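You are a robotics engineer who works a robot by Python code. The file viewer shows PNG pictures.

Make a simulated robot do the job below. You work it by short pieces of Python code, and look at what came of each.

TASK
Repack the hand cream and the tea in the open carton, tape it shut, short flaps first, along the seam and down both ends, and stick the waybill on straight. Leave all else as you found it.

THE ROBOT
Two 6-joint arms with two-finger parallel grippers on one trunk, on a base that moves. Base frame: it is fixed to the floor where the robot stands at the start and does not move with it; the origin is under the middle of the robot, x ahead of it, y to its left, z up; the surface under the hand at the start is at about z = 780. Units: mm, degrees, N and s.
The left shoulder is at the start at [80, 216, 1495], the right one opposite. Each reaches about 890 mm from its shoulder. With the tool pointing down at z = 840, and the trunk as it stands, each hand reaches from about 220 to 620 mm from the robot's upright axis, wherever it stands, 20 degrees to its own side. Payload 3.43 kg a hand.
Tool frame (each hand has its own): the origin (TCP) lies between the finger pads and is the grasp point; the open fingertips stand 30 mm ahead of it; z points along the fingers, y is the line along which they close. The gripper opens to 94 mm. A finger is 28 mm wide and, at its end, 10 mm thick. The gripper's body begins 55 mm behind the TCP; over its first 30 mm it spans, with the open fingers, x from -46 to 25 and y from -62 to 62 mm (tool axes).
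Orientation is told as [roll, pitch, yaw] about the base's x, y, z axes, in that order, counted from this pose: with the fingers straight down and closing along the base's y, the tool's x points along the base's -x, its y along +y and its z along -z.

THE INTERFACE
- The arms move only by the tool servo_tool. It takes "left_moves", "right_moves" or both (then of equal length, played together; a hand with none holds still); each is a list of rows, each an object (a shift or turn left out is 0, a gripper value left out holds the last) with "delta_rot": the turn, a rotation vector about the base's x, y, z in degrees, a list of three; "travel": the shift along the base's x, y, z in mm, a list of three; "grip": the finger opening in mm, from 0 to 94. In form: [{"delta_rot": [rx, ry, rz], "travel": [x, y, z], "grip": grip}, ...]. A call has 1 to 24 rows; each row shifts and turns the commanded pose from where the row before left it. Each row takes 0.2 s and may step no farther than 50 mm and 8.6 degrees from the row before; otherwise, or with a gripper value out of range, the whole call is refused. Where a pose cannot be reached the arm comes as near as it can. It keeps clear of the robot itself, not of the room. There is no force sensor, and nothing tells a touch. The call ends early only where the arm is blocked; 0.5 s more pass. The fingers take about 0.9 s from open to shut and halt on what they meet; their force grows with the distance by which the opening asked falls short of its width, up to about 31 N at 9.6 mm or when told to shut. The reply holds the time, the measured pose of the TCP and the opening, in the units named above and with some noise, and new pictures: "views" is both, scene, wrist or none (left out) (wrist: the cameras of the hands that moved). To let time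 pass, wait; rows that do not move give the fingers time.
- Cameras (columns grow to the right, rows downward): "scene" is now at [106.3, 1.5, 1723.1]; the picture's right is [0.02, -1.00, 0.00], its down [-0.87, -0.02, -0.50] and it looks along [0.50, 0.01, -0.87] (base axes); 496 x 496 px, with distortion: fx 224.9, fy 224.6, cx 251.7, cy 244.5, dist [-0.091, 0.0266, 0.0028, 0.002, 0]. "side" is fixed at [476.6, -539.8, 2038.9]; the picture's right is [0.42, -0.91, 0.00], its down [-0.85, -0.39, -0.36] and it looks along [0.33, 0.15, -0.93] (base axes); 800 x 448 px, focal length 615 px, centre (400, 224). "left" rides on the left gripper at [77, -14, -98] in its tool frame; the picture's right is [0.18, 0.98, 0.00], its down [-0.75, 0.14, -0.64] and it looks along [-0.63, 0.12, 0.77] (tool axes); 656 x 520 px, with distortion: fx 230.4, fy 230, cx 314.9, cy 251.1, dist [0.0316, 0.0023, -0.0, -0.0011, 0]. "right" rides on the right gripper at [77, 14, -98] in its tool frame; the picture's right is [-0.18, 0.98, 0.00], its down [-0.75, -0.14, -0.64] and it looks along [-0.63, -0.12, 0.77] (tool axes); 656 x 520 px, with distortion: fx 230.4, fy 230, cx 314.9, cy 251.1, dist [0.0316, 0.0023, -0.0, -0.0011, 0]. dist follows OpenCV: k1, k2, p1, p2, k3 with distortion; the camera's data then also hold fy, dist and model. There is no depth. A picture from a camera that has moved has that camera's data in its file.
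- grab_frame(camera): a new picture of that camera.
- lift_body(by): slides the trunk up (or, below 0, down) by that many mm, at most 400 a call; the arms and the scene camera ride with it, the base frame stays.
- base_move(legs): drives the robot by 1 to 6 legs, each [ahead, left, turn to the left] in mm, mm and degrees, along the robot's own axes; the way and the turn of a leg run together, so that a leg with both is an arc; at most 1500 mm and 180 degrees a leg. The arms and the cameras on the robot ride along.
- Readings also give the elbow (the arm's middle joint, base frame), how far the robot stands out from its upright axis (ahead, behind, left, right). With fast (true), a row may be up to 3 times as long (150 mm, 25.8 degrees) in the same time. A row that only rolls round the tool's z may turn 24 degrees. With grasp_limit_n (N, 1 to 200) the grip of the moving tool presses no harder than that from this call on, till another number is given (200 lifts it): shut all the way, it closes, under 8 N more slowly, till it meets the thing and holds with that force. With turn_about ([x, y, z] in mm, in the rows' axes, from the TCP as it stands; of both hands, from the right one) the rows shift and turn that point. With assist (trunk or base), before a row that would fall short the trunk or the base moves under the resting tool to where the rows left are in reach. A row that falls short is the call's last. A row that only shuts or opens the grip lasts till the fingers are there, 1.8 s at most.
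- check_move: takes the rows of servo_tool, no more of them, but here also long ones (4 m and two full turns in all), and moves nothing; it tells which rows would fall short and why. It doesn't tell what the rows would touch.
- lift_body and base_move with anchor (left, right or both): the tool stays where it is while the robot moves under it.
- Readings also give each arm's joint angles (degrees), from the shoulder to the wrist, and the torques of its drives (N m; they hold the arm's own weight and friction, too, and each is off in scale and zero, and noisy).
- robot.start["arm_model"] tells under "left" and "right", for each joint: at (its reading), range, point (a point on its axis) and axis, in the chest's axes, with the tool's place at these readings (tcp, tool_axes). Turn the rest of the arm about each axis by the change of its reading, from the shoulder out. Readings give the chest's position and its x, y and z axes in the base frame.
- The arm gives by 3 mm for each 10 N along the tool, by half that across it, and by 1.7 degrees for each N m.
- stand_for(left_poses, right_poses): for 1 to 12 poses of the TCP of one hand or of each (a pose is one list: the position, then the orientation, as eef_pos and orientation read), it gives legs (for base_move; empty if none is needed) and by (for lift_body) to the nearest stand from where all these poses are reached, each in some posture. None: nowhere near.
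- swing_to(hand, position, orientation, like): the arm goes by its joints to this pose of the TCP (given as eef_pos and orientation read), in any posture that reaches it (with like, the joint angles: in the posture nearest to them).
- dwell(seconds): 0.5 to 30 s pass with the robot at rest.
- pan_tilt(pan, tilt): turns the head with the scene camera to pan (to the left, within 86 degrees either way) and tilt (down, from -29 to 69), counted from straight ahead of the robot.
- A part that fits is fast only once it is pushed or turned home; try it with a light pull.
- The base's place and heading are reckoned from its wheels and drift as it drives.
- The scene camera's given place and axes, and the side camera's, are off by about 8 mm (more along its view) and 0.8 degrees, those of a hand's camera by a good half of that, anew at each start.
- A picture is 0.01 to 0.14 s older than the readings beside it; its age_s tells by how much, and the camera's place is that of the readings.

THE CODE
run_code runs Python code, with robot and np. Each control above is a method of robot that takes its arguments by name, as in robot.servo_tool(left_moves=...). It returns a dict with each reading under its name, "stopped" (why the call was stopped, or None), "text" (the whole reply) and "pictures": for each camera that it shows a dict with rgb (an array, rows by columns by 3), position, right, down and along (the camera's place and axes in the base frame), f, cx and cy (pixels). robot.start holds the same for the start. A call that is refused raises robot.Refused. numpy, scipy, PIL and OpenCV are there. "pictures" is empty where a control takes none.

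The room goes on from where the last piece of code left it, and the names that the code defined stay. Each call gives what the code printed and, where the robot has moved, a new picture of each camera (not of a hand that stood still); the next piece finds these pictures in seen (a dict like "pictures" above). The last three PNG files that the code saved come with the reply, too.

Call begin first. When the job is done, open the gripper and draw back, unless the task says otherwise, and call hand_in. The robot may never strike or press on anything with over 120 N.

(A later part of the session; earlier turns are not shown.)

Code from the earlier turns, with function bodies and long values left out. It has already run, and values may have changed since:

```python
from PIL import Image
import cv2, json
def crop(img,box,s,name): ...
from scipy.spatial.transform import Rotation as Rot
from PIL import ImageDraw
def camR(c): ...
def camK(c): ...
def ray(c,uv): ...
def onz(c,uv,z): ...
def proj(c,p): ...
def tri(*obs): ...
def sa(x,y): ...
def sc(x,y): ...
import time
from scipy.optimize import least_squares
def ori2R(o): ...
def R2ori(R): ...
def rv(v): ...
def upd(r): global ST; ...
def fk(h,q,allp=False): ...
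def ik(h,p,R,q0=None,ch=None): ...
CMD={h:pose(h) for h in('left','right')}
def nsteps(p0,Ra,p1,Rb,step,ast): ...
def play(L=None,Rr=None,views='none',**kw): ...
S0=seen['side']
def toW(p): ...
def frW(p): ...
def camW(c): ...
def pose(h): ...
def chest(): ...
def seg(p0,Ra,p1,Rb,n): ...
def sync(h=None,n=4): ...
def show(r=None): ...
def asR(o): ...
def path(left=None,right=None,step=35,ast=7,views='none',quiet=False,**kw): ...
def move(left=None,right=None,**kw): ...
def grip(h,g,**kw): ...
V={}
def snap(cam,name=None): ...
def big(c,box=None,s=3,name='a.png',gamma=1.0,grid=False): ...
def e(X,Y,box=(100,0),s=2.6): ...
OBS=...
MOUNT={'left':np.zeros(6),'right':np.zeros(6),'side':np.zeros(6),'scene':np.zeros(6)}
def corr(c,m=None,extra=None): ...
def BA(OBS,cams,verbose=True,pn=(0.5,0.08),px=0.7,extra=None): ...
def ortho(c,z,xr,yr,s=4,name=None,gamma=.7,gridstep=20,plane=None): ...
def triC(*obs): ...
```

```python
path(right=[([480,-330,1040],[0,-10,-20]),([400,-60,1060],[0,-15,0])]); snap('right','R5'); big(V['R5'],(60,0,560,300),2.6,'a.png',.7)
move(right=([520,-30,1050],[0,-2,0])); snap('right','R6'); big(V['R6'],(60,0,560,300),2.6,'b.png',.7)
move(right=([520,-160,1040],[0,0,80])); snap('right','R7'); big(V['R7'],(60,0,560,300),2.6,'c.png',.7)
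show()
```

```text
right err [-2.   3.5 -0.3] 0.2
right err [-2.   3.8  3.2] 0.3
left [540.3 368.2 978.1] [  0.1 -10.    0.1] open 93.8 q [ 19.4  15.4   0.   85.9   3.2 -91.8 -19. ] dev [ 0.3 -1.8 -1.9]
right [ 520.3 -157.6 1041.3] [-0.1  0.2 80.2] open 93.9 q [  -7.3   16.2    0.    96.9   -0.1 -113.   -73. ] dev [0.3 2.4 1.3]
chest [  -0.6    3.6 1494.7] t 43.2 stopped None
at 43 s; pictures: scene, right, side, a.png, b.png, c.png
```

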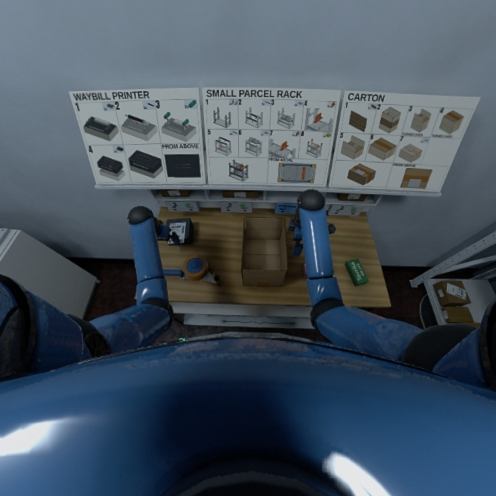

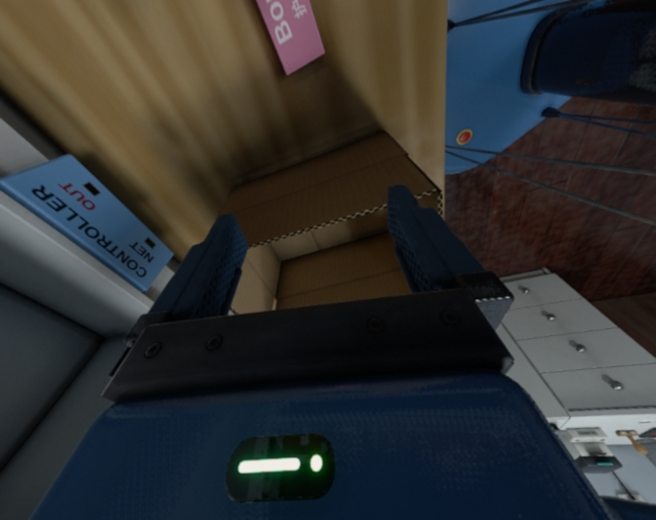

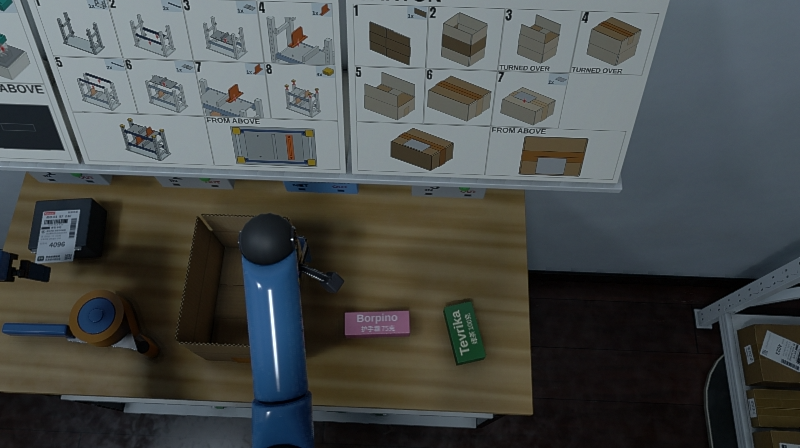

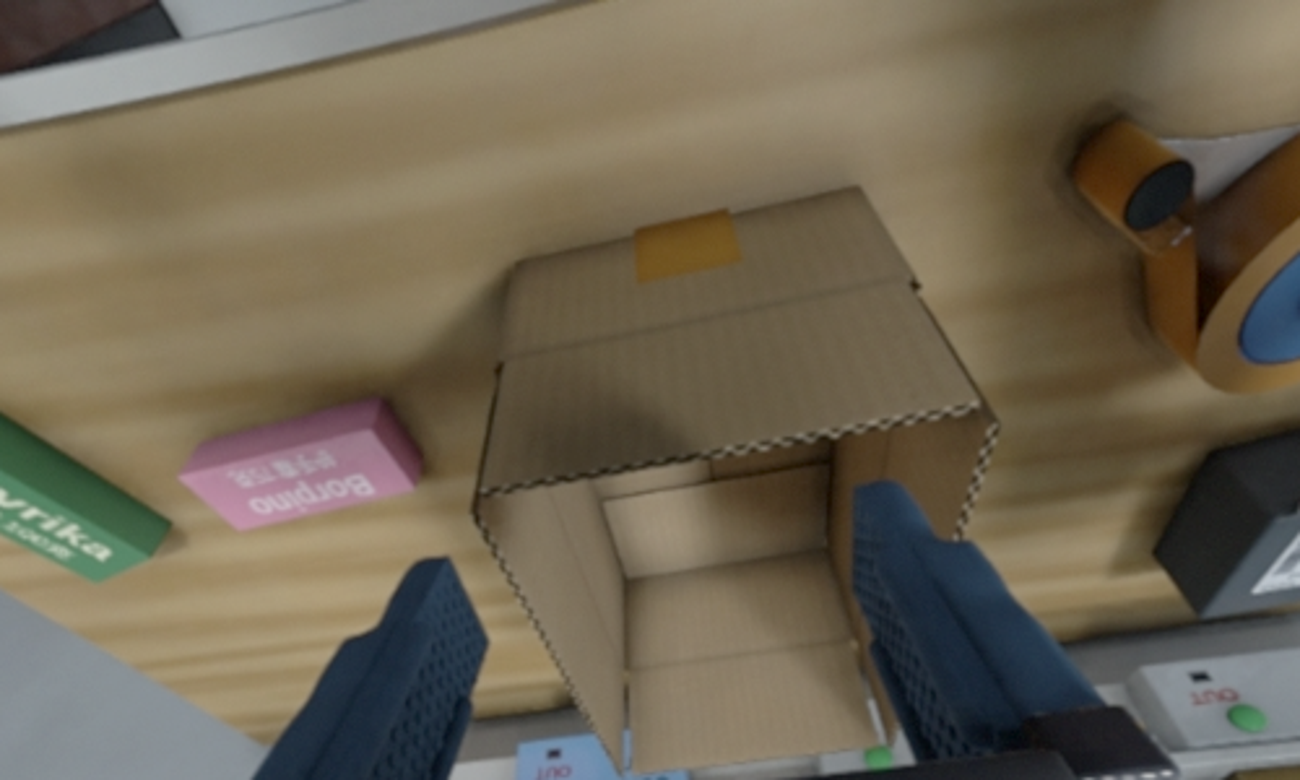

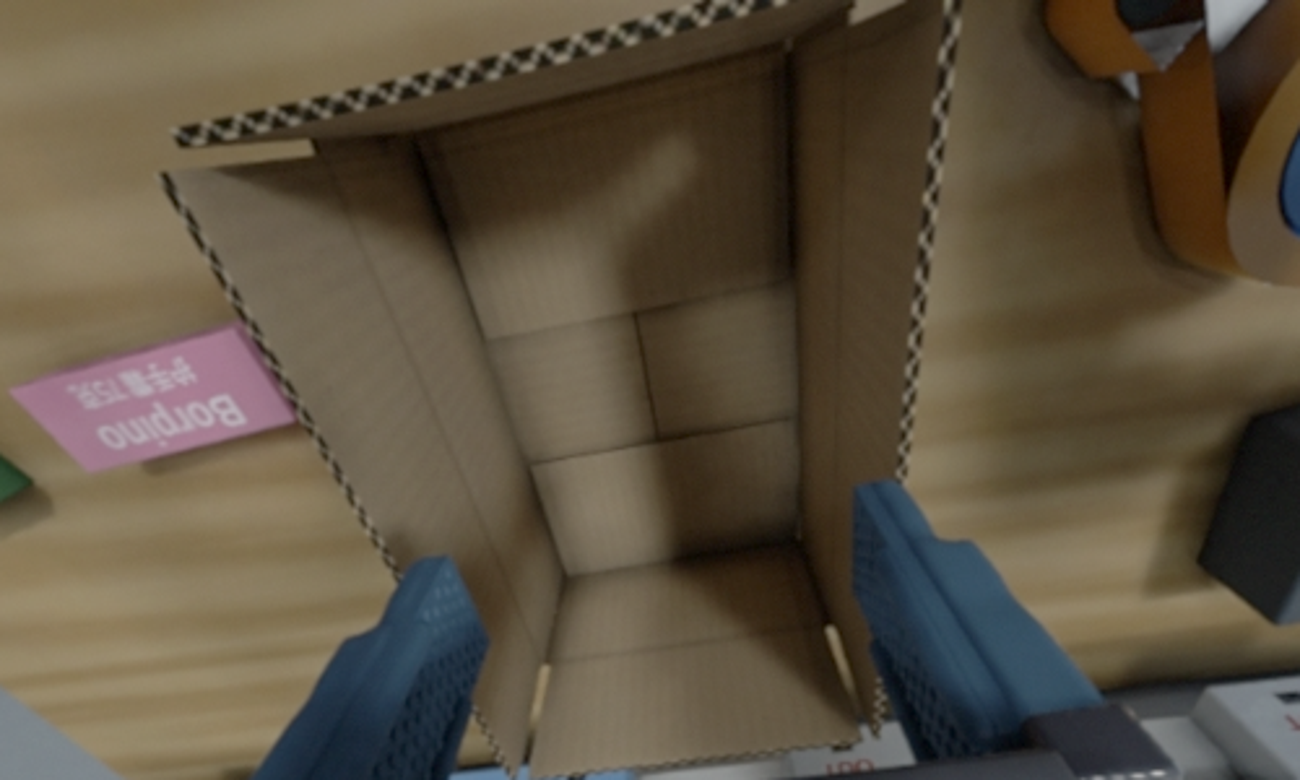

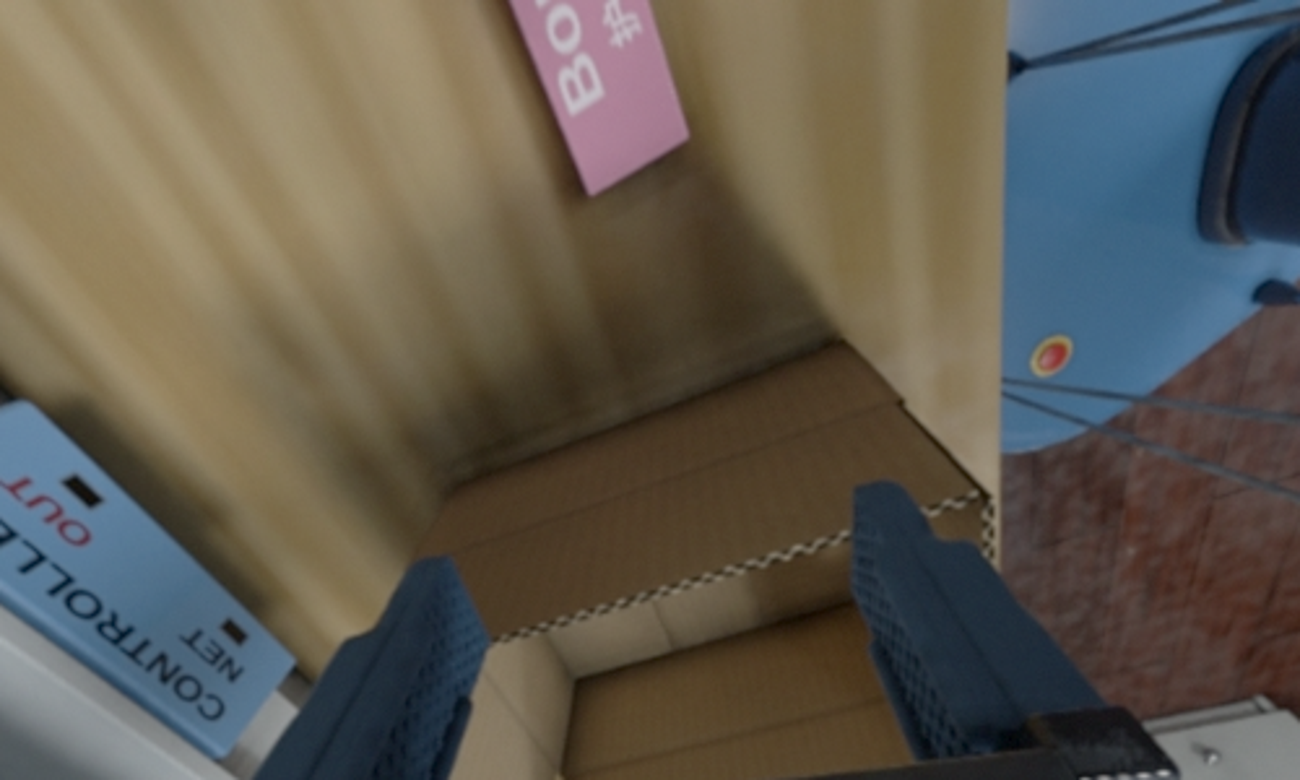

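```python
def er(X,Y): return e(X,Y,(60,0))
V['S0']=dict(camW(S0),cam='side')
def sb(X,Y): return (X/4-.5,160+Y/4-.5)
OBS.update({
'pNR':{'R2':er(654,445),'R3':er(678,480),'R4':er(653,392),'R5':er(180,476),'R6':er(11,391),'R1':(299,189)},
'pFR':{'R2':er(683,556),'R3':er(563,512),'R4':er(776,384),'R5':er(241,529),'R6':er(87,473),'R1':(307,216)},
'pNL':{'R2':er(1063,343),'R3':er(773,698),'R6':er(238,324),'R7':er(689,137),'R1':(394,167),'S0':(345,334.5)},
'pFL':{'R2':er(1040,478),'R3':er(690,723),'R5':er(415,487),'R7':er(590,196),'S0':(345.5,312.5)},
'gNR':{'R2':er(158,398),'R4':er(580,692),'R1':(182,179)},
'gNL':{'R2':er(293,317),'R3':er(750,20),'R4':er(541,610)},
'gFL':{'R2':er(511,603),'R3':er(432,324),'R4':er(779,556),'R5':er(150,556)},
'gFR':{'R3':er(256,112),'R4':er(793,650),'R5':er(97,583)},
'gFLb':{'R2':er(527,562),'R4':er(768,519),'R5':er(172,524),'R6':er(33,483)},
'cartNR':{'R5':er(515,263),'R7':er(840,339),'R1':(481,96),'S0':sb(1170,812)},
'cartFR':{'R2':er(1156,671),'R7':er(452,492),'S0':sb(1217,355)},
'hingeNR':{'R5':er(497,368),'R7':er(903,402),'S0':sb(1130,778)},
'flapNR':{'R5':er(482,492),'R6':er(175,136),'S0':sb(1088,746)},
'flapRN':{'R5':er(476,510),'R6':er(163,174),'R7':er(978,496),'S0':sb(1100,733)},
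'flapNL':{'R5':er(978,404),'S0':sb(717,730)},
'flapFL':{'R6':er(858,742),'S0':sb(805,218)},
'inFR':{'R5':er(626,580),'R6':er(566,577)},
'inFL':{'R5':er(828,549),'R6':er(800,541),'R7':er(575,680),'S0':sb(900,348)},
'seamF':{'R5':er(714,480),'R6':er(658,440),'R7':er(671,652),'S0':sb(1034,507)},
'hingeFL':{'R5':er(853,641),'R6':er(828,625),'S0':sb(848,284)},
'tabNR':{'R1':(70,95),'S0':(533,414)},
})
OBS['cartNL']['R5']=er(858,186)
OBS['roller'].update({'R5':er(1159,195),'S0':sb(572,748)})
OBS['knob'].update({'S0':sb(383,620)})
OBS['labelNR'].update({'S0':sb(295,407),'L8':(267.5,194)})
OBS['labelNL']={'S0':(35.5,262.5),'L8':(340,200),'L1':(369,289)}
OBS['labelFR']={'S0':sb(320,198),'L8':(273,260.5)}
OBS['labelFL']={'S0':sb(171,206),'L8':(327,265)}
t=time.time();PT=BA(OBS,['left','right','side']);print(time.time()-t)
```

```text
left [3.68, 0.44, 3.19, -0.22, -0.04, 0.22]
right [1.4, -2.09, -2.24, 0.4, -0.24, -0.14]
side [1.05, 3.81, 1.66, -0.92, 0.49, -0.19]
knob [498.1 268.8 839.6] {'L1': 1.1, 'L2': 0.5, 'L3': 0.3, 'L4': 0.1, 'L5': 0.5, 'L6': 0.7, 'L7': 0.7, 'S0': 0.3}
roller [438.4 161.8 837.7] {'L1': 1.4, 'L2': 1.1, 'L3': 0.7, 'L4': 0.5, 'L5': 0.5, 'L6': 1.0, 'L7': 0.4, 'R5': 0.3, 'S0': 0.8}
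blade [465.2 172.9 835.3] {'L2': 1.0, 'L3': 1.3, 'L4': 0.8, 'L5': 3.2, 'L6': 1.1}
bladeback [454.6 182.5 838.6] {'L4': 0.5, 'L5': 0.8, 'L6': 0.6}
platec [455.2 343.1 786.6] {'L2': 0.2, 'L3': 0.5, 'L4': 0.7, 'L7': 0.2}
platek [444.2 208.1 783.8] {'L2': 0.7, 'L3': 0.2, 'L4': 1.1}
labelNR [601.9 330.4 861.3] {'L1': 0.2, 'L5': 0.9, 'L7': 0.3, 'L8': 0.8, 'S0': 1.6}
cartNL [427.3  51.  784.7] {'L1': 0.8, 'L6': 0.4, 'L7': 0.9, 'R5': 0.7}
pNR [ 488.5 -356.6  818. ] {'R1': 1.3, 'R2': 1.3, 'R3': 3.0, 'R4': 0.8, 'R5': 0.5, 'R6': 0.9}
pFR [ 534.  -355.7  816.4] {'R1': 0.4, 'R2': 0.7, 'R3': 0.5, 'R4': 0.2, 'R5': 0.7, 'R6': 1.1}
pNL [ 480.7 -228.2  815.8] {'R1': 0.3, 'R2': 0.9, 'R3': 0.4, 'R6': 1.9, 'R7': 0.8, 'S0': 0.3}
pFL [ 525.2 -225.7  817. ] {'R2': 0.5, 'R3': 0.5, 'R5': 0.7, 'R7': 0.2, 'S0': 0.4}
gNR [ 446.5 -508.5  819.5] {'R1': 0.3, 'R2': 0.1, 'R4': 0.2}
gNL [ 433.  -456.5  816.1] {'R2': 0.3, 'R3': 0.2, 'R4': 0.4}
gFL [ 543.3 -428.3  817.1] {'R2': 0.4, 'R3': 0.3, 'R4': 0.4, 'R5': 0.3}
gFR [ 557.3 -483.3  817.3] {'R3': 0.1, 'R4': 0.5, 'R5': 0.6}
gFLb [ 543.4 -427.2  784.6] {'R2': 0.2, 'R4': 0.5, 'R5': 0.2, 'R6': 0.4}
cartNR [ 427.3 -122.7  784.1] {'R1': 0.6, 'R5': 0.6, 'R7': 1.3, 'S0': 0.6}
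cartFR [ 673.2 -120.5  780.8] {'R2': 0.6, 'R7': 0.9, 'S0': 0.6}
hingeNR [ 425.6 -121.8  884.6] {'R5': 0.1, 'R7': 0.3, 'S0': 0.7}
flapNR [ 423.8 -117.2  966.4] {'R5': 0.6, 'R6': 0.5, 'S0': 0.4}
flapRN [ 429.  -122.4  969.4] {'R5': 0.7, 'R6': 0.4, 'R7': 0.7, 'S0': 0.4}
flapNL [425.6  46.2 966. ] {'R5': 0.2, 'S0': 0.4}
flapFL [667.   42.3 969.7] {'R6': 0.5, 'S0': 0.9}
inFR [ 666.2 -120.1  793.2] {'R5': 0.1, 'R6': 0.1}
inFL [667.3  46.4 793. ] {'R5': 0.3, 'R6': 0.3, 'R7': 0.5, 'S0': 0.6}
seamF [561.1 -33.9 838.4] {'R5': 9.5, 'R6': 0.8, 'R7': 21.1, 'S0': 7.7}
hingeFL [665.6  45.9 886.8] {'R5': 0.3, 'R6': 0.6, 'S0': 1.1}
tabNR [ 344.2 -602.3  781.7] {'R1': 0.1, 'S0': 0.1}
labelNL [597.2 406.3 857.2] {'L1': 0.9, 'L8': 0.5, 'S0': 0.3}
labelFR [715.9 341.9 860.5] {'L8': 0.0, 'S0': 0.1}
labelFL [708.6 418.8 860.5] {'L8': 0.1, 'S0': 0.2}
22.121467351913452
at 43 s; pictures: none, as the robot has not moved
```

```python
del OBS['seamF']
def Rtool(zdir,xhint):
    z=np.array(zdir,float);z/=np.linalg.norm(z);x=np.array(xhint,float);x=x-z*(x@z);x/=np.linalg.norm(x);return np.c_[x,np.cross(z,x),z]
Rl=Rtool([0.35,-0.7,-0.5],[0,0,-1])
print(ik('left',[450,120,1120],Rl))
path(left=[([480,300,1060],[0,-25,-30]),([450,120,1120],Rl)],right=[([500,-160,1040],[0,0,80]),([500,-60,1035],[0,0,80],60)])
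snap('left','L9');snap('scene','C2');snap('side','S2')
big(V['L9'],(0,0,656,400),2,'a.png',.7)
show()
```

```text
(array([ 10.6,  -6.6,   0. , 121.4,  54.1, -90.9, -60.8]), np.float64(2.7183317086881494e-12))
right err [-0.4  3.2  2.4] 0.3
left [ 449.6  120.8 1120.4] [  0.1 -57.4 -63.3] open 93.8 q [ 10.8  -6.7   0.  121.8  54.1 -91.1 -60.6] dev [-0.4  0.8  0.4]
right [ 499.6  -56.8 1037.4] [-0.1  0.3 80.1] open 60.1 q [ -20.5   16.5    0.    95.6   -0.2 -112.   -59.8] dev [-0.4  3.2  2.4]
chest [  -0.7    3.8 1494.7] t 46.1 stopped None
at 46 s; pictures: scene, right, left, side, a.png
```

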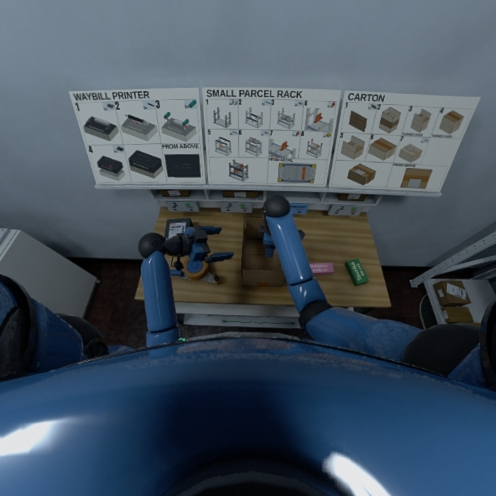

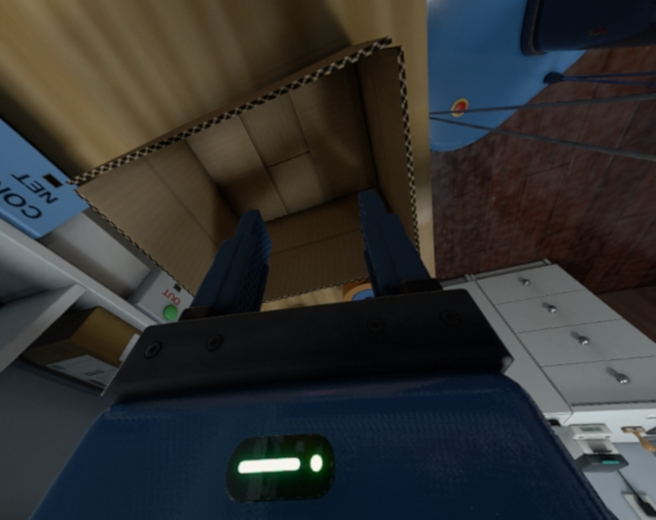

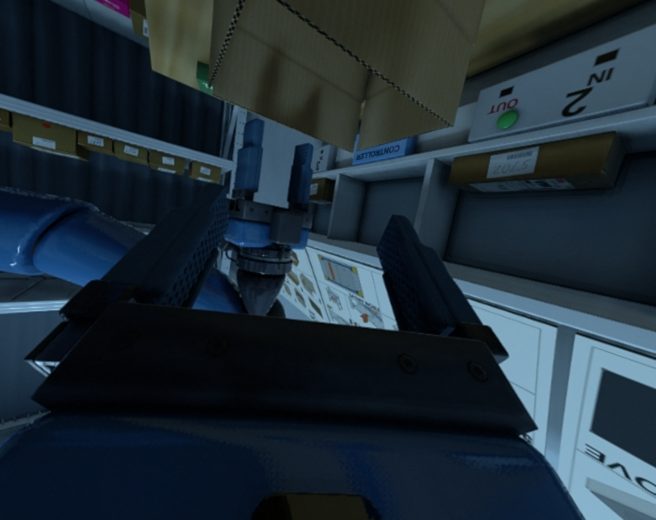

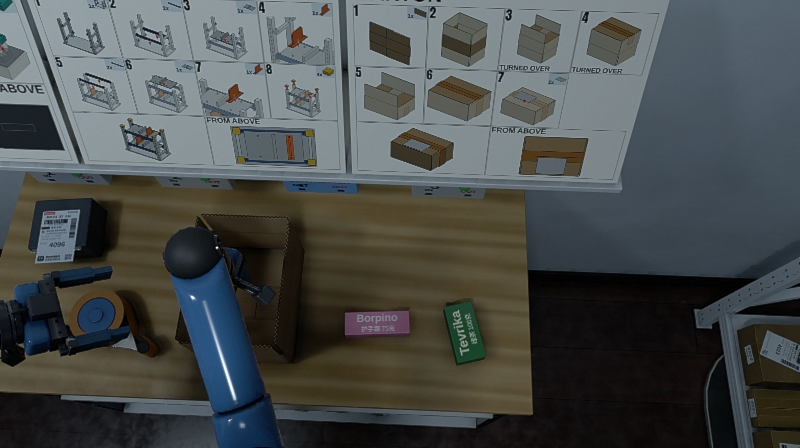

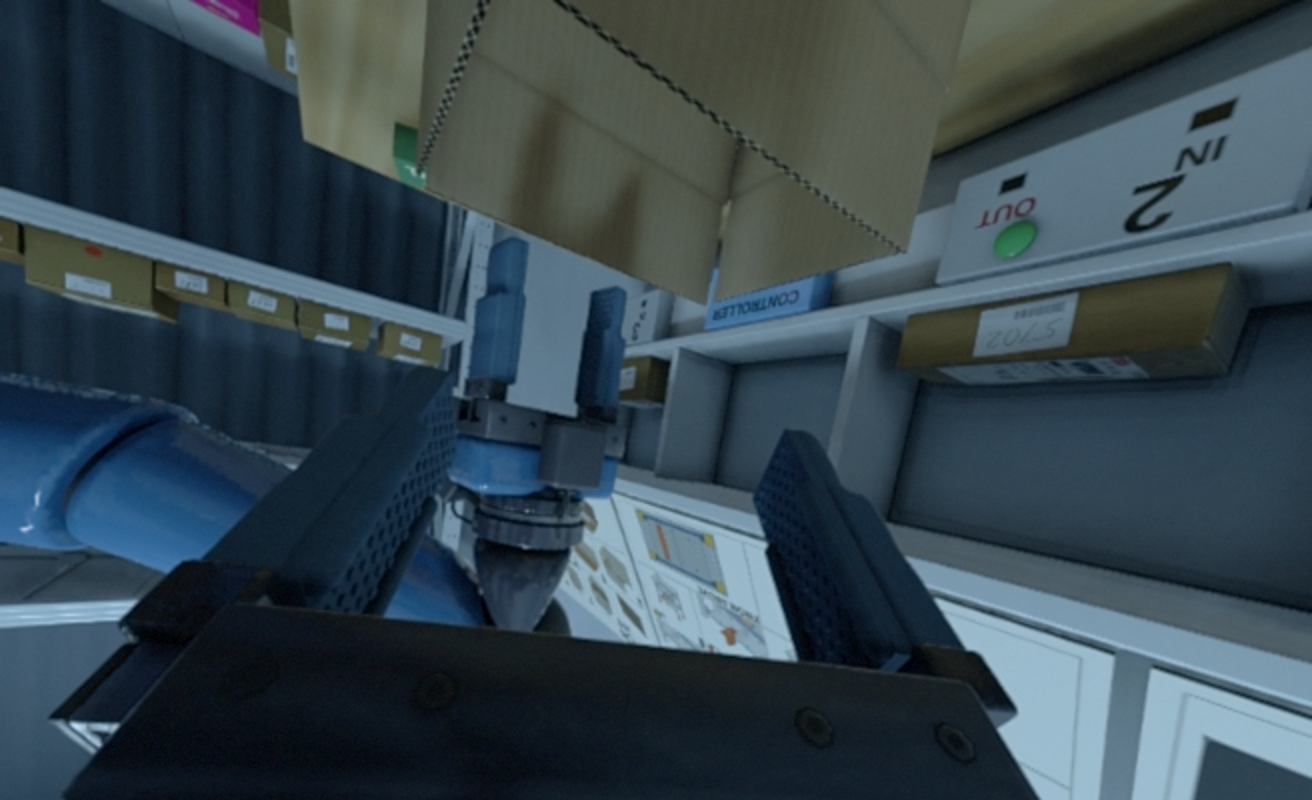

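```python
pr,Rr_=pose('right'); pl,Rl_=pose('left')
i1=ortho(V['L9'],0,(-220,50),(-100,100),3,None,.6,plane=lambda X,Y: pr+np.outer(X,Rr_[:,2])+np.outer(Y,Rr_[:,1])-20*Rr_[:,0])
i2=ortho(V['S2'],0,(-220,50),(-100,100),3,None,.6,plane=lambda X,Y: pl+np.outer(X,Rl_[:,2])+np.outer(Y,Rl_[:,1])-10*Rl_[:,0])
def hcat(ims,name):
    W=sum(i.width for i in ims);H=max(i.height for i in ims);o=Image.new('RGB',(W,H));x=0
    for i in ims:o.paste(i,(x,0));x+=i.width
    o.save(name)
hcat([i1,i2],'a.png')
big(V['C2'],(80,140,260,320),6,'b.png',.8,True)
big(V['C2'],(270,140,450,320),6,'c.png',.8,True)
```

```text
at 46 s; pictures: a.png, b.png, c.png
```

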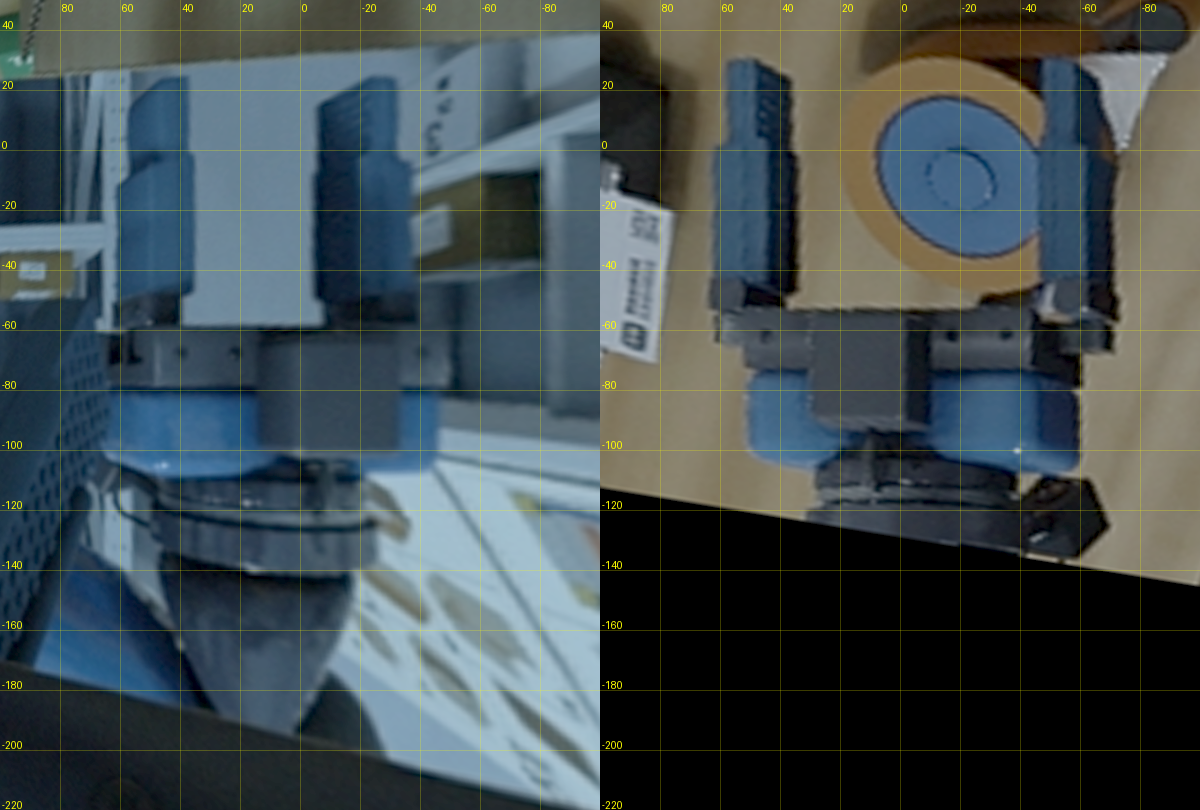

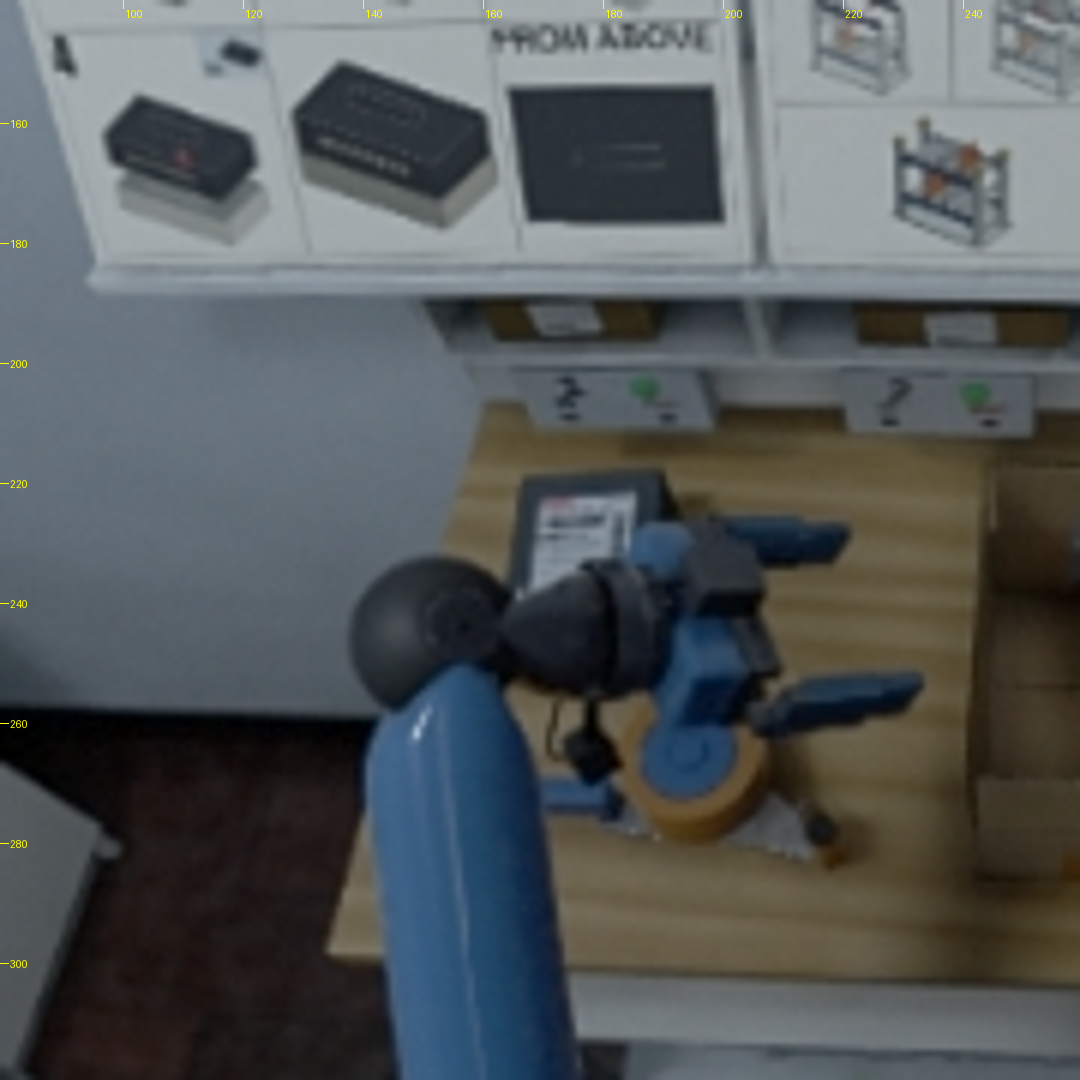

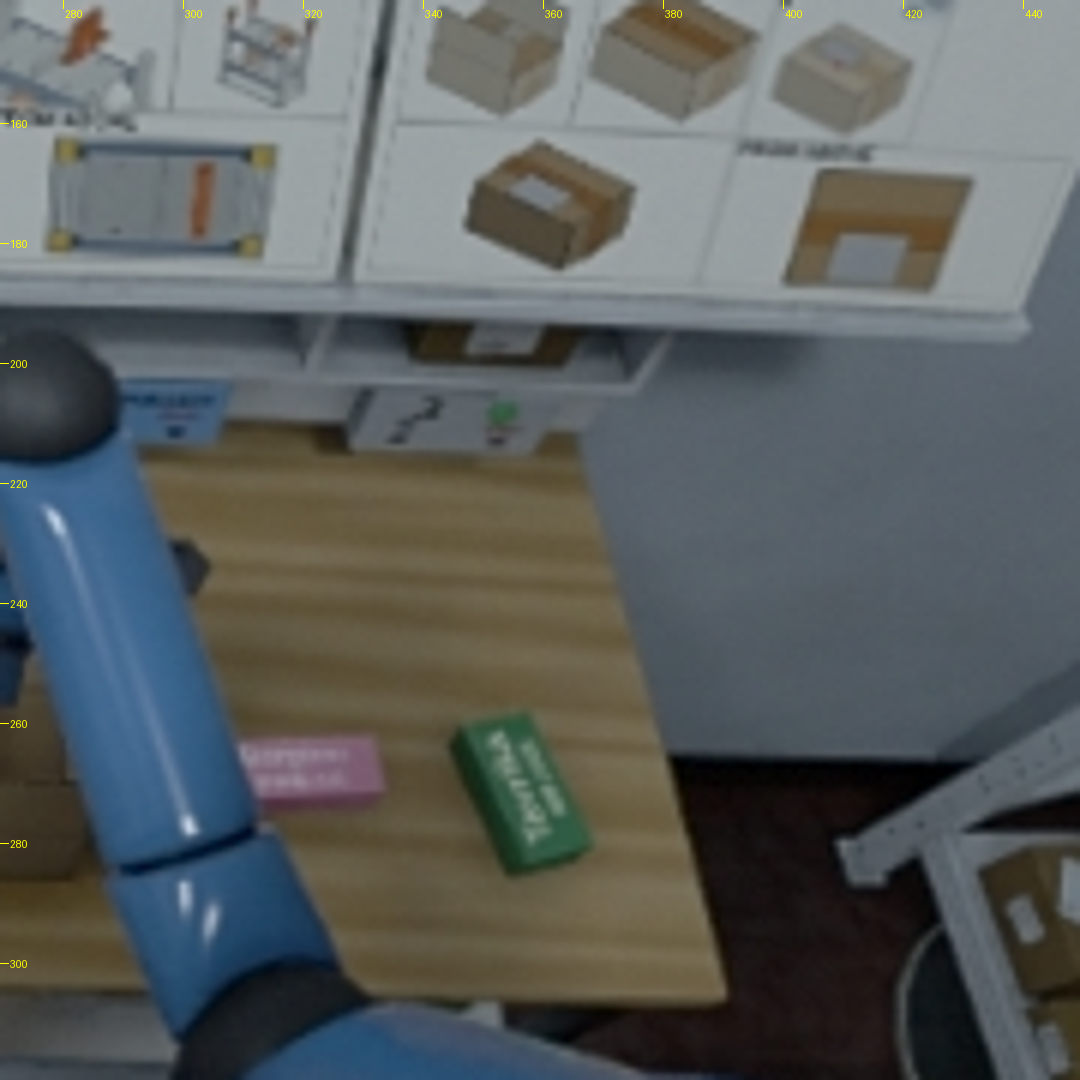

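```python
BIAS={'left':np.zeros(3),'right':np.zeros(3)}
def resync(h,n=3):
    ps=[];Rs=[]
    for i in range(n):
        upd(robot.servo_tool(**{h+'_moves':[{'travel':[0,0,0]}]})); p,R=pose(h); ps.append(p);Rs.append(R)
    CMD[h]=(np.mean(ps,0),Rot.from_matrix(Rs).mean().as_matrix()); return np.array(ps)
path(left=[([430,300,1060],[0,-20,0])],right=[([490,-300,1035],[0,0,40],94),([495,-469,900],[0,0,13.6])])
print(resync('right')); print(resync('left'))
move(right=([495,-469,870],[0,0,13.6],80)); c=snap('right','R8'); show()
ortho(c,817,(400,600),(-570,-370),4,'a.png',1)
```

```text
right err [-4.5  5.4  4. ] 0.5
[[ 490.8 -463.7  903.7]
 [ 490.6 -463.4  904. ]
 [ 490.7 -463.5  903.9]]
[[ 430.   297.7 1059.3]
 [ 430.   297.7 1059.3]
 [ 430.   297.7 1059.3]]
left [ 429.4  298.2 1059.3] [  0.3 -20.1  -0.1] open 93.8 q [ 15.9  -6.7   0.  125.9   5.3 -99.7 -14.1] dev [-0.6  0.5  0. ]
right [ 495.1 -469.7  867.7] [ 0.2  0.  13.5] open 79.8 q [ 31.9  25.5   0.   50.9   0.1 -76.6 -45.5] dev [ 0.1 -0.7 -2.3]
chest [  -0.1    3.6 1495.8] t 53.2 stopped None
at 53 s; pictures: scene, right, left, side, a.png
```

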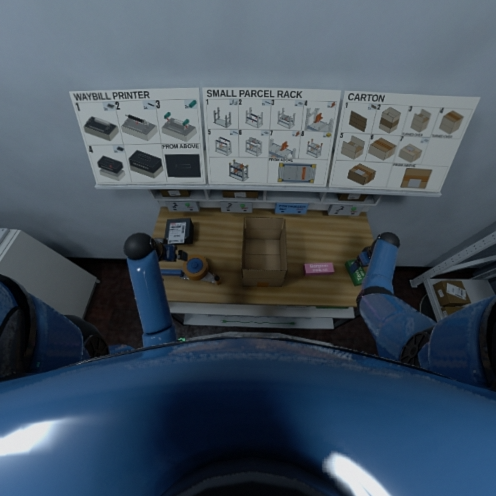

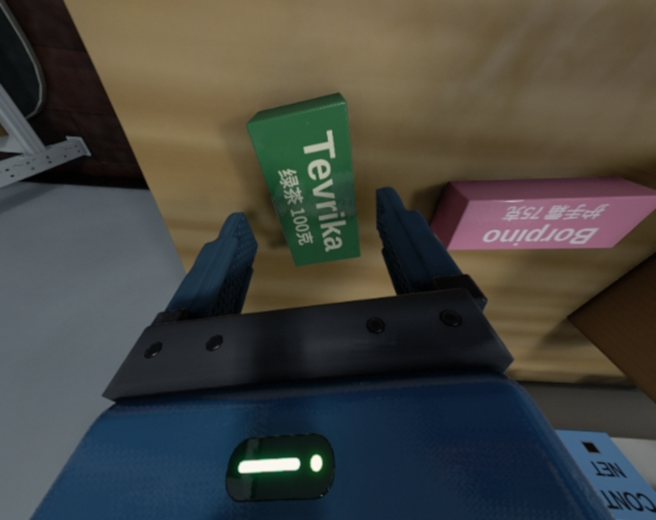

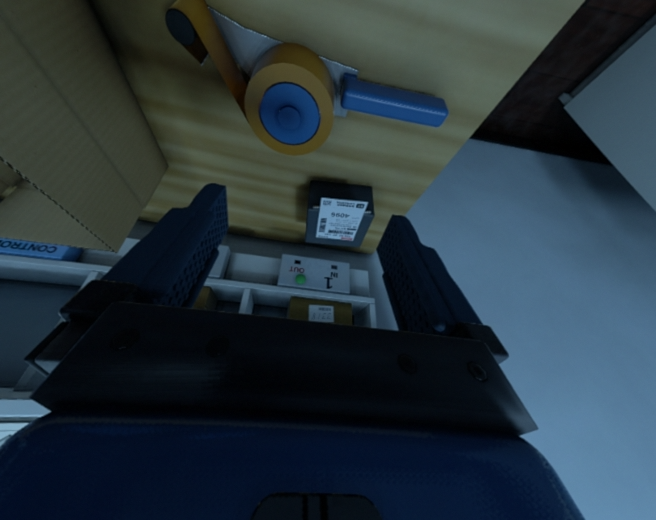

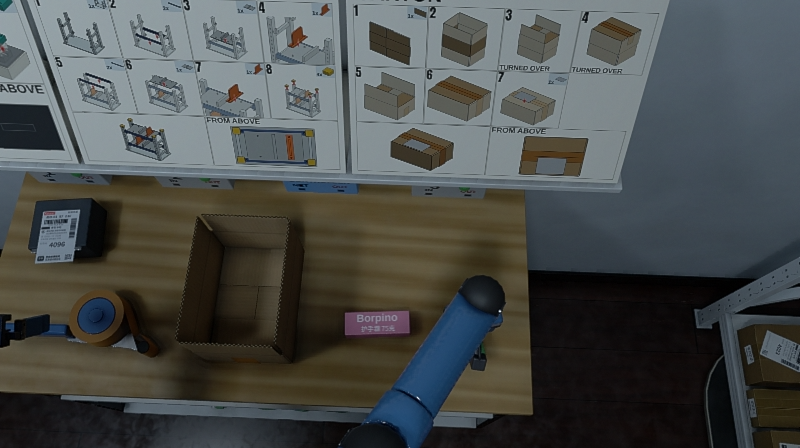

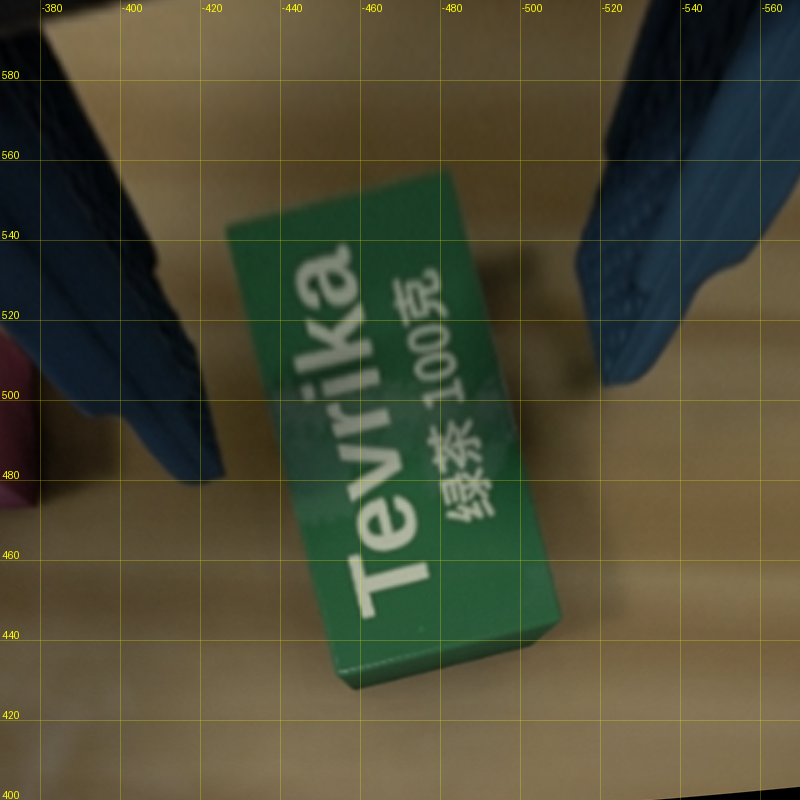

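```python
def fine(h,p=None,o=None,tol=1.0,n=2,**kw):
    tp=CMD[h][0] if p is None else np.array(p,float); tR=CMD[h][1] if o is None else asR(o)
    for i in range(n):
        pp,R=pose(h)
        if np.linalg.norm(pp-tp)<tol and np.degrees(Rot.from_matrix(R@tR.T).magnitude())<.4: break
        CMD[h]=(pp,R); move(**{h:(tp,tR)},quiet=True,**kw)
    CMD[h]=(tp,tR)
def go(h,p,o=None,g=None,**kw):
    CMD[h]=pose(h); r=move(**{h:(p,o,g)},quiet=True,**kw)
    if not r['stopped']: fine(h)
    return r
go('right',[495,-468.3,821],[0,0,13.6],step=20); show()
grip('right',0,grasp_limit_n=15); show()
path(right=[([495,-468.3,900],),([490,-400,1030],[0,0,5])],step=25); show()
```

```text
left [ 430.1  297.7 1059.2] [  0.3 -20.1  -0.1] open 93.8 q [ 15.9  -6.7   0.  125.9   5.3 -99.7 -14.1] dev [ 0.1 -0.  -0.1]
right [ 493.  -468.   819.8] [ 0.2  0.1 13.6] open 79.8 q [ 31.7  32.5   0.   29.1   0.1 -61.9 -45.3] dev [-2.   0.3 -1.2]
chest [  -0.1    3.5 1494.1] t 55.4 stopped None
left [ 430.1  297.7 1059.3] [  0.3 -20.1  -0.1] open 93.8 q [ 15.9  -6.7   0.  125.9   5.3 -99.7 -14.1] dev [ 0.1 -0.   0. ]
right [ 493.4 -468.1  820.2] [ 0.2  0.2 13.6] open 61.4 q [ 31.7  32.7   0.   28.8   0.1 -61.8 -45.3] dev [-1.6  0.2 -0.8]
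chest [  -0.2    3.4 1494.1] t 57.5 stopped None
left [ 430.2  297.7 1059.2] [  0.3 -20.1  -0.1] open 93.8 q [ 15.9  -6.7   0.  125.9   5.3 -99.7 -14.1] dev [ 0.2 -0.1 -0.1]
right [ 491.  -400.7 1032.3] [0.2 0.  4.8] open 61.4 q [  24.6   17.     0.    94.     0.2 -111.   -29.4] dev [ 1.  -0.7  2.3]
chest [  -0.     3.5 1494.1] t 60.1 stopped None
at 60 s; pictures: scene, right, side
```

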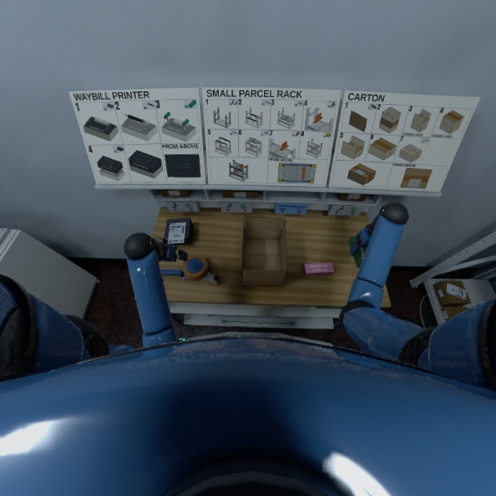

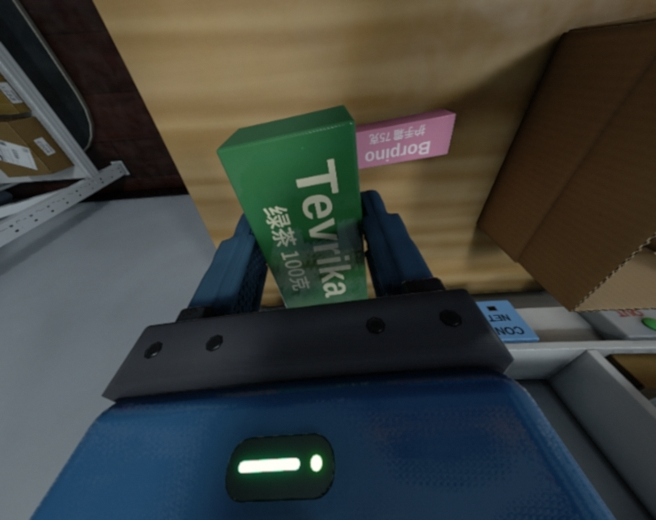

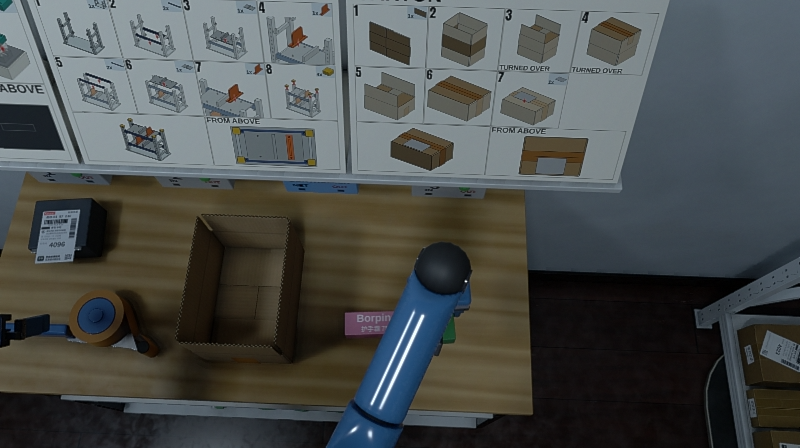

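```python
def chz(z,dx=0,dy=0,yaw=0): return (np.array([dx,3.5+dy,z]),rv([0,0,yaw]))
for z in(1494,1470,1450,1430,1400):
    print(z,[ (np.round(q[[1,3,5]]).tolist(),round(er_,1)) for q,er_ in [ik('right',p,ori2R([0,0,0]),ch=chz(z)) for p in([555,-14,1015],[555,-14,828],[555,-58,1015],[507,-292,1015])]])
c=V['C2']
print('ledge L',triC(('C2',(94.5,187))) if False else '')
print('ledge R',triC(('C2',(440,195)),('S0',(622,189))))
print('cubby R',onz(corr(V['C2']),(375,204.5),960))
```

```text
1494 [([27.0, 76.0, -102.0], np.float64(0.0)), ([42.0, 12.0, -54.0], np.float64(5.8)), ([24.0, 80.0, -104.0], np.float64(0.0)), ([14.0, 95.0, -109.0], np.float64(0.0))]
1470 [([27.0, 79.0, -106.0], np.float64(0.0)), ([35.0, 31.0, -66.0], np.float64(0.0)), ([25.0, 83.0, -108.0], np.float64(0.0)), ([15.0, 98.0, -113.0], np.float64(0.0))]
1450 [([28.0, 82.0, -110.0], np.float64(0.0)), ([32.0, 41.0, -73.0], np.float64(0.0)), ([26.0, 86.0, -111.0], np.float64(0.0)), ([15.0, 101.0, -115.0], np.float64(5.2))]
1430 [([29.0, 84.0, -113.0], np.float64(0.0)), ([30.0, 49.0, -78.0], np.float64(0.0)), ([27.0, 88.0, -114.0], np.float64(0.0)), ([15.0, 104.0, -115.0], np.float64(16.8))]
1400 [([30.0, 87.0, -115.0], np.float64(9.3)), ([28.0, 57.0, -85.0], np.float64(0.0)), ([27.0, 91.0, -115.0], np.float64(15.3)), ([15.0, 108.0, -115.0], np.float64(33.6))]
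ledge L 
ledge R (array([ 677.2, -695.8, 1119.7]), array([5.8, 5.8]))
cubby R [ 761.7 -535.4  960. ]
at 60 s; pictures: none, as the robot has not moved
```

```python
upd(robot.lift_body(by=-28)); CMD['left']=pose('left'); CMD['right']=pose('right')
path(right=[([545,-330,1022],[0,0,0]),([555,-15,1022],[0,0,0])],step=30)
fine('right'); go('right',[555,-15,930],step=20); show()
```

```text
left [ 427.6  298.1 1031.7] [  0.3 -20.1  -0.1] open 93.8 q [ 15.9  -6.8   0.  125.7   5.3 -99.4 -14.2] dev [ 0.1  0.1 -0.3]
right [555.  -13.8 929.4] [-0.1 -0.2 -0.2] open 61.4 q [-22.8  26.5   0.   65.4  -0.2 -91.7  23. ] dev [ 0.   1.2 -0.6]
chest [  -1.7    2.2 1467.2] t 68.0 stopped None
at 68 s; pictures: scene, right, left, side
```

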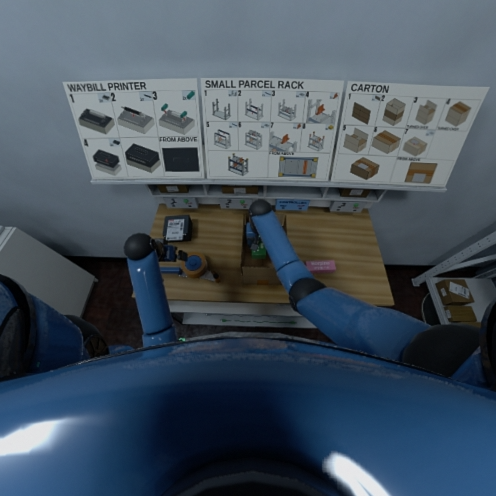

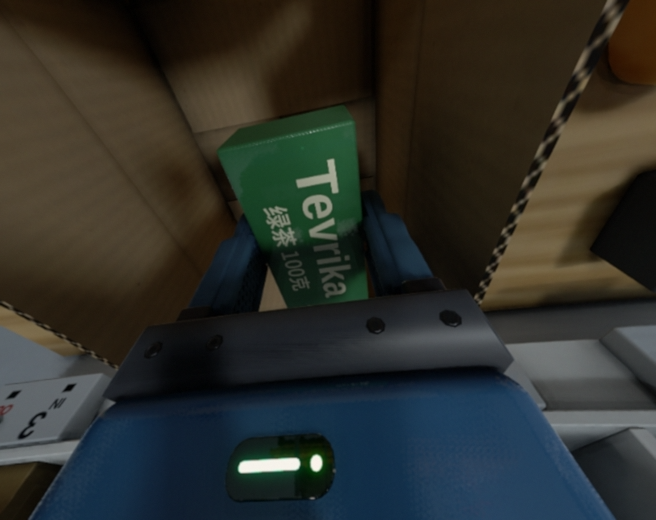

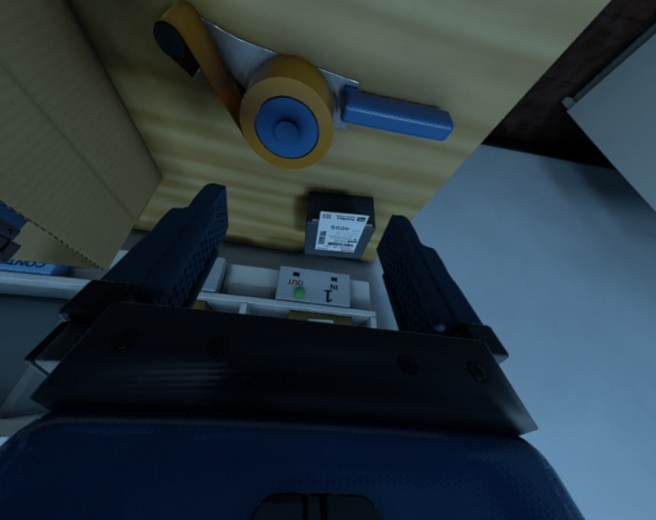

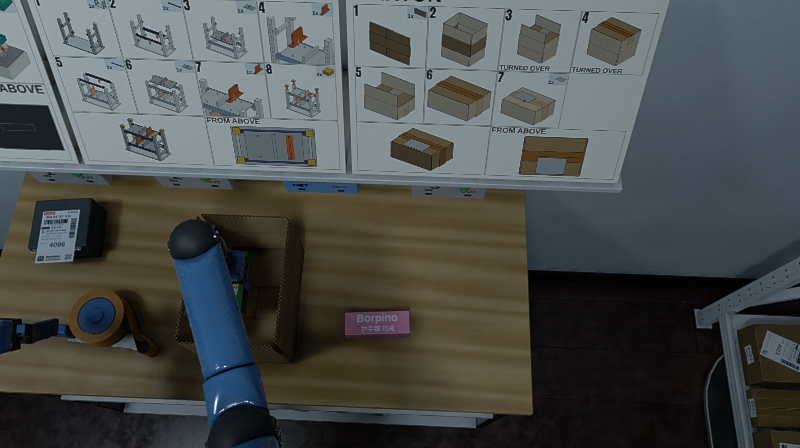

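```python
go('right',[555,-16,850],step=20); go('right',[555,-16,830],step=8); show()
grip('right',76); c=snap('right'); big(c,(60,0,560,330),2,'a.png',.7)
go('right',[555,-16,880],step=20); grip('right',0); go('right',[555,-61,880],step=20); c=snap('right'); big(c,(60,0,560,330),2,'b.png',.7); show()
ortho(c,826,(440,660),(-130,60),4,'c.png',.7)
```

```text
left [ 427.7  298.  1031.6] [  0.3 -20.1  -0.1] open 93.8 q [ 15.9  -6.8   0.  125.7   5.3 -99.4 -14.2] dev [ 0.2  0.  -0.4]
right [556.8 -15.4 830.2] [-0.2 -0.1 -0.3] open 61.4 q [-22.5  34.2   0.   33.7  -0.2 -67.9  22.8] dev [1.8 0.6 0.2]
chest [  -1.7    2.2 1467.2] t 72.9 stopped None
left [ 427.6  298.1 1031.7] [  0.3 -20.1  -0.1] open 93.8 q [ 15.9  -6.8   0.  125.7   5.3 -99.4 -14.2] dev [ 0.1  0.1 -0.3]
right [554.9 -60.9 879. ] [-0.2 -0.2  0.2] open 0.0 q [-17.8  24.6   0.   59.5  -0.3 -83.9  17.6] dev [-0.1  0.1 -1. ]
chest [  -1.8    2.3 1467.2] t 82.0 stopped None
at 82 s; pictures: scene, right, side, a.png, b.png, c.png
```

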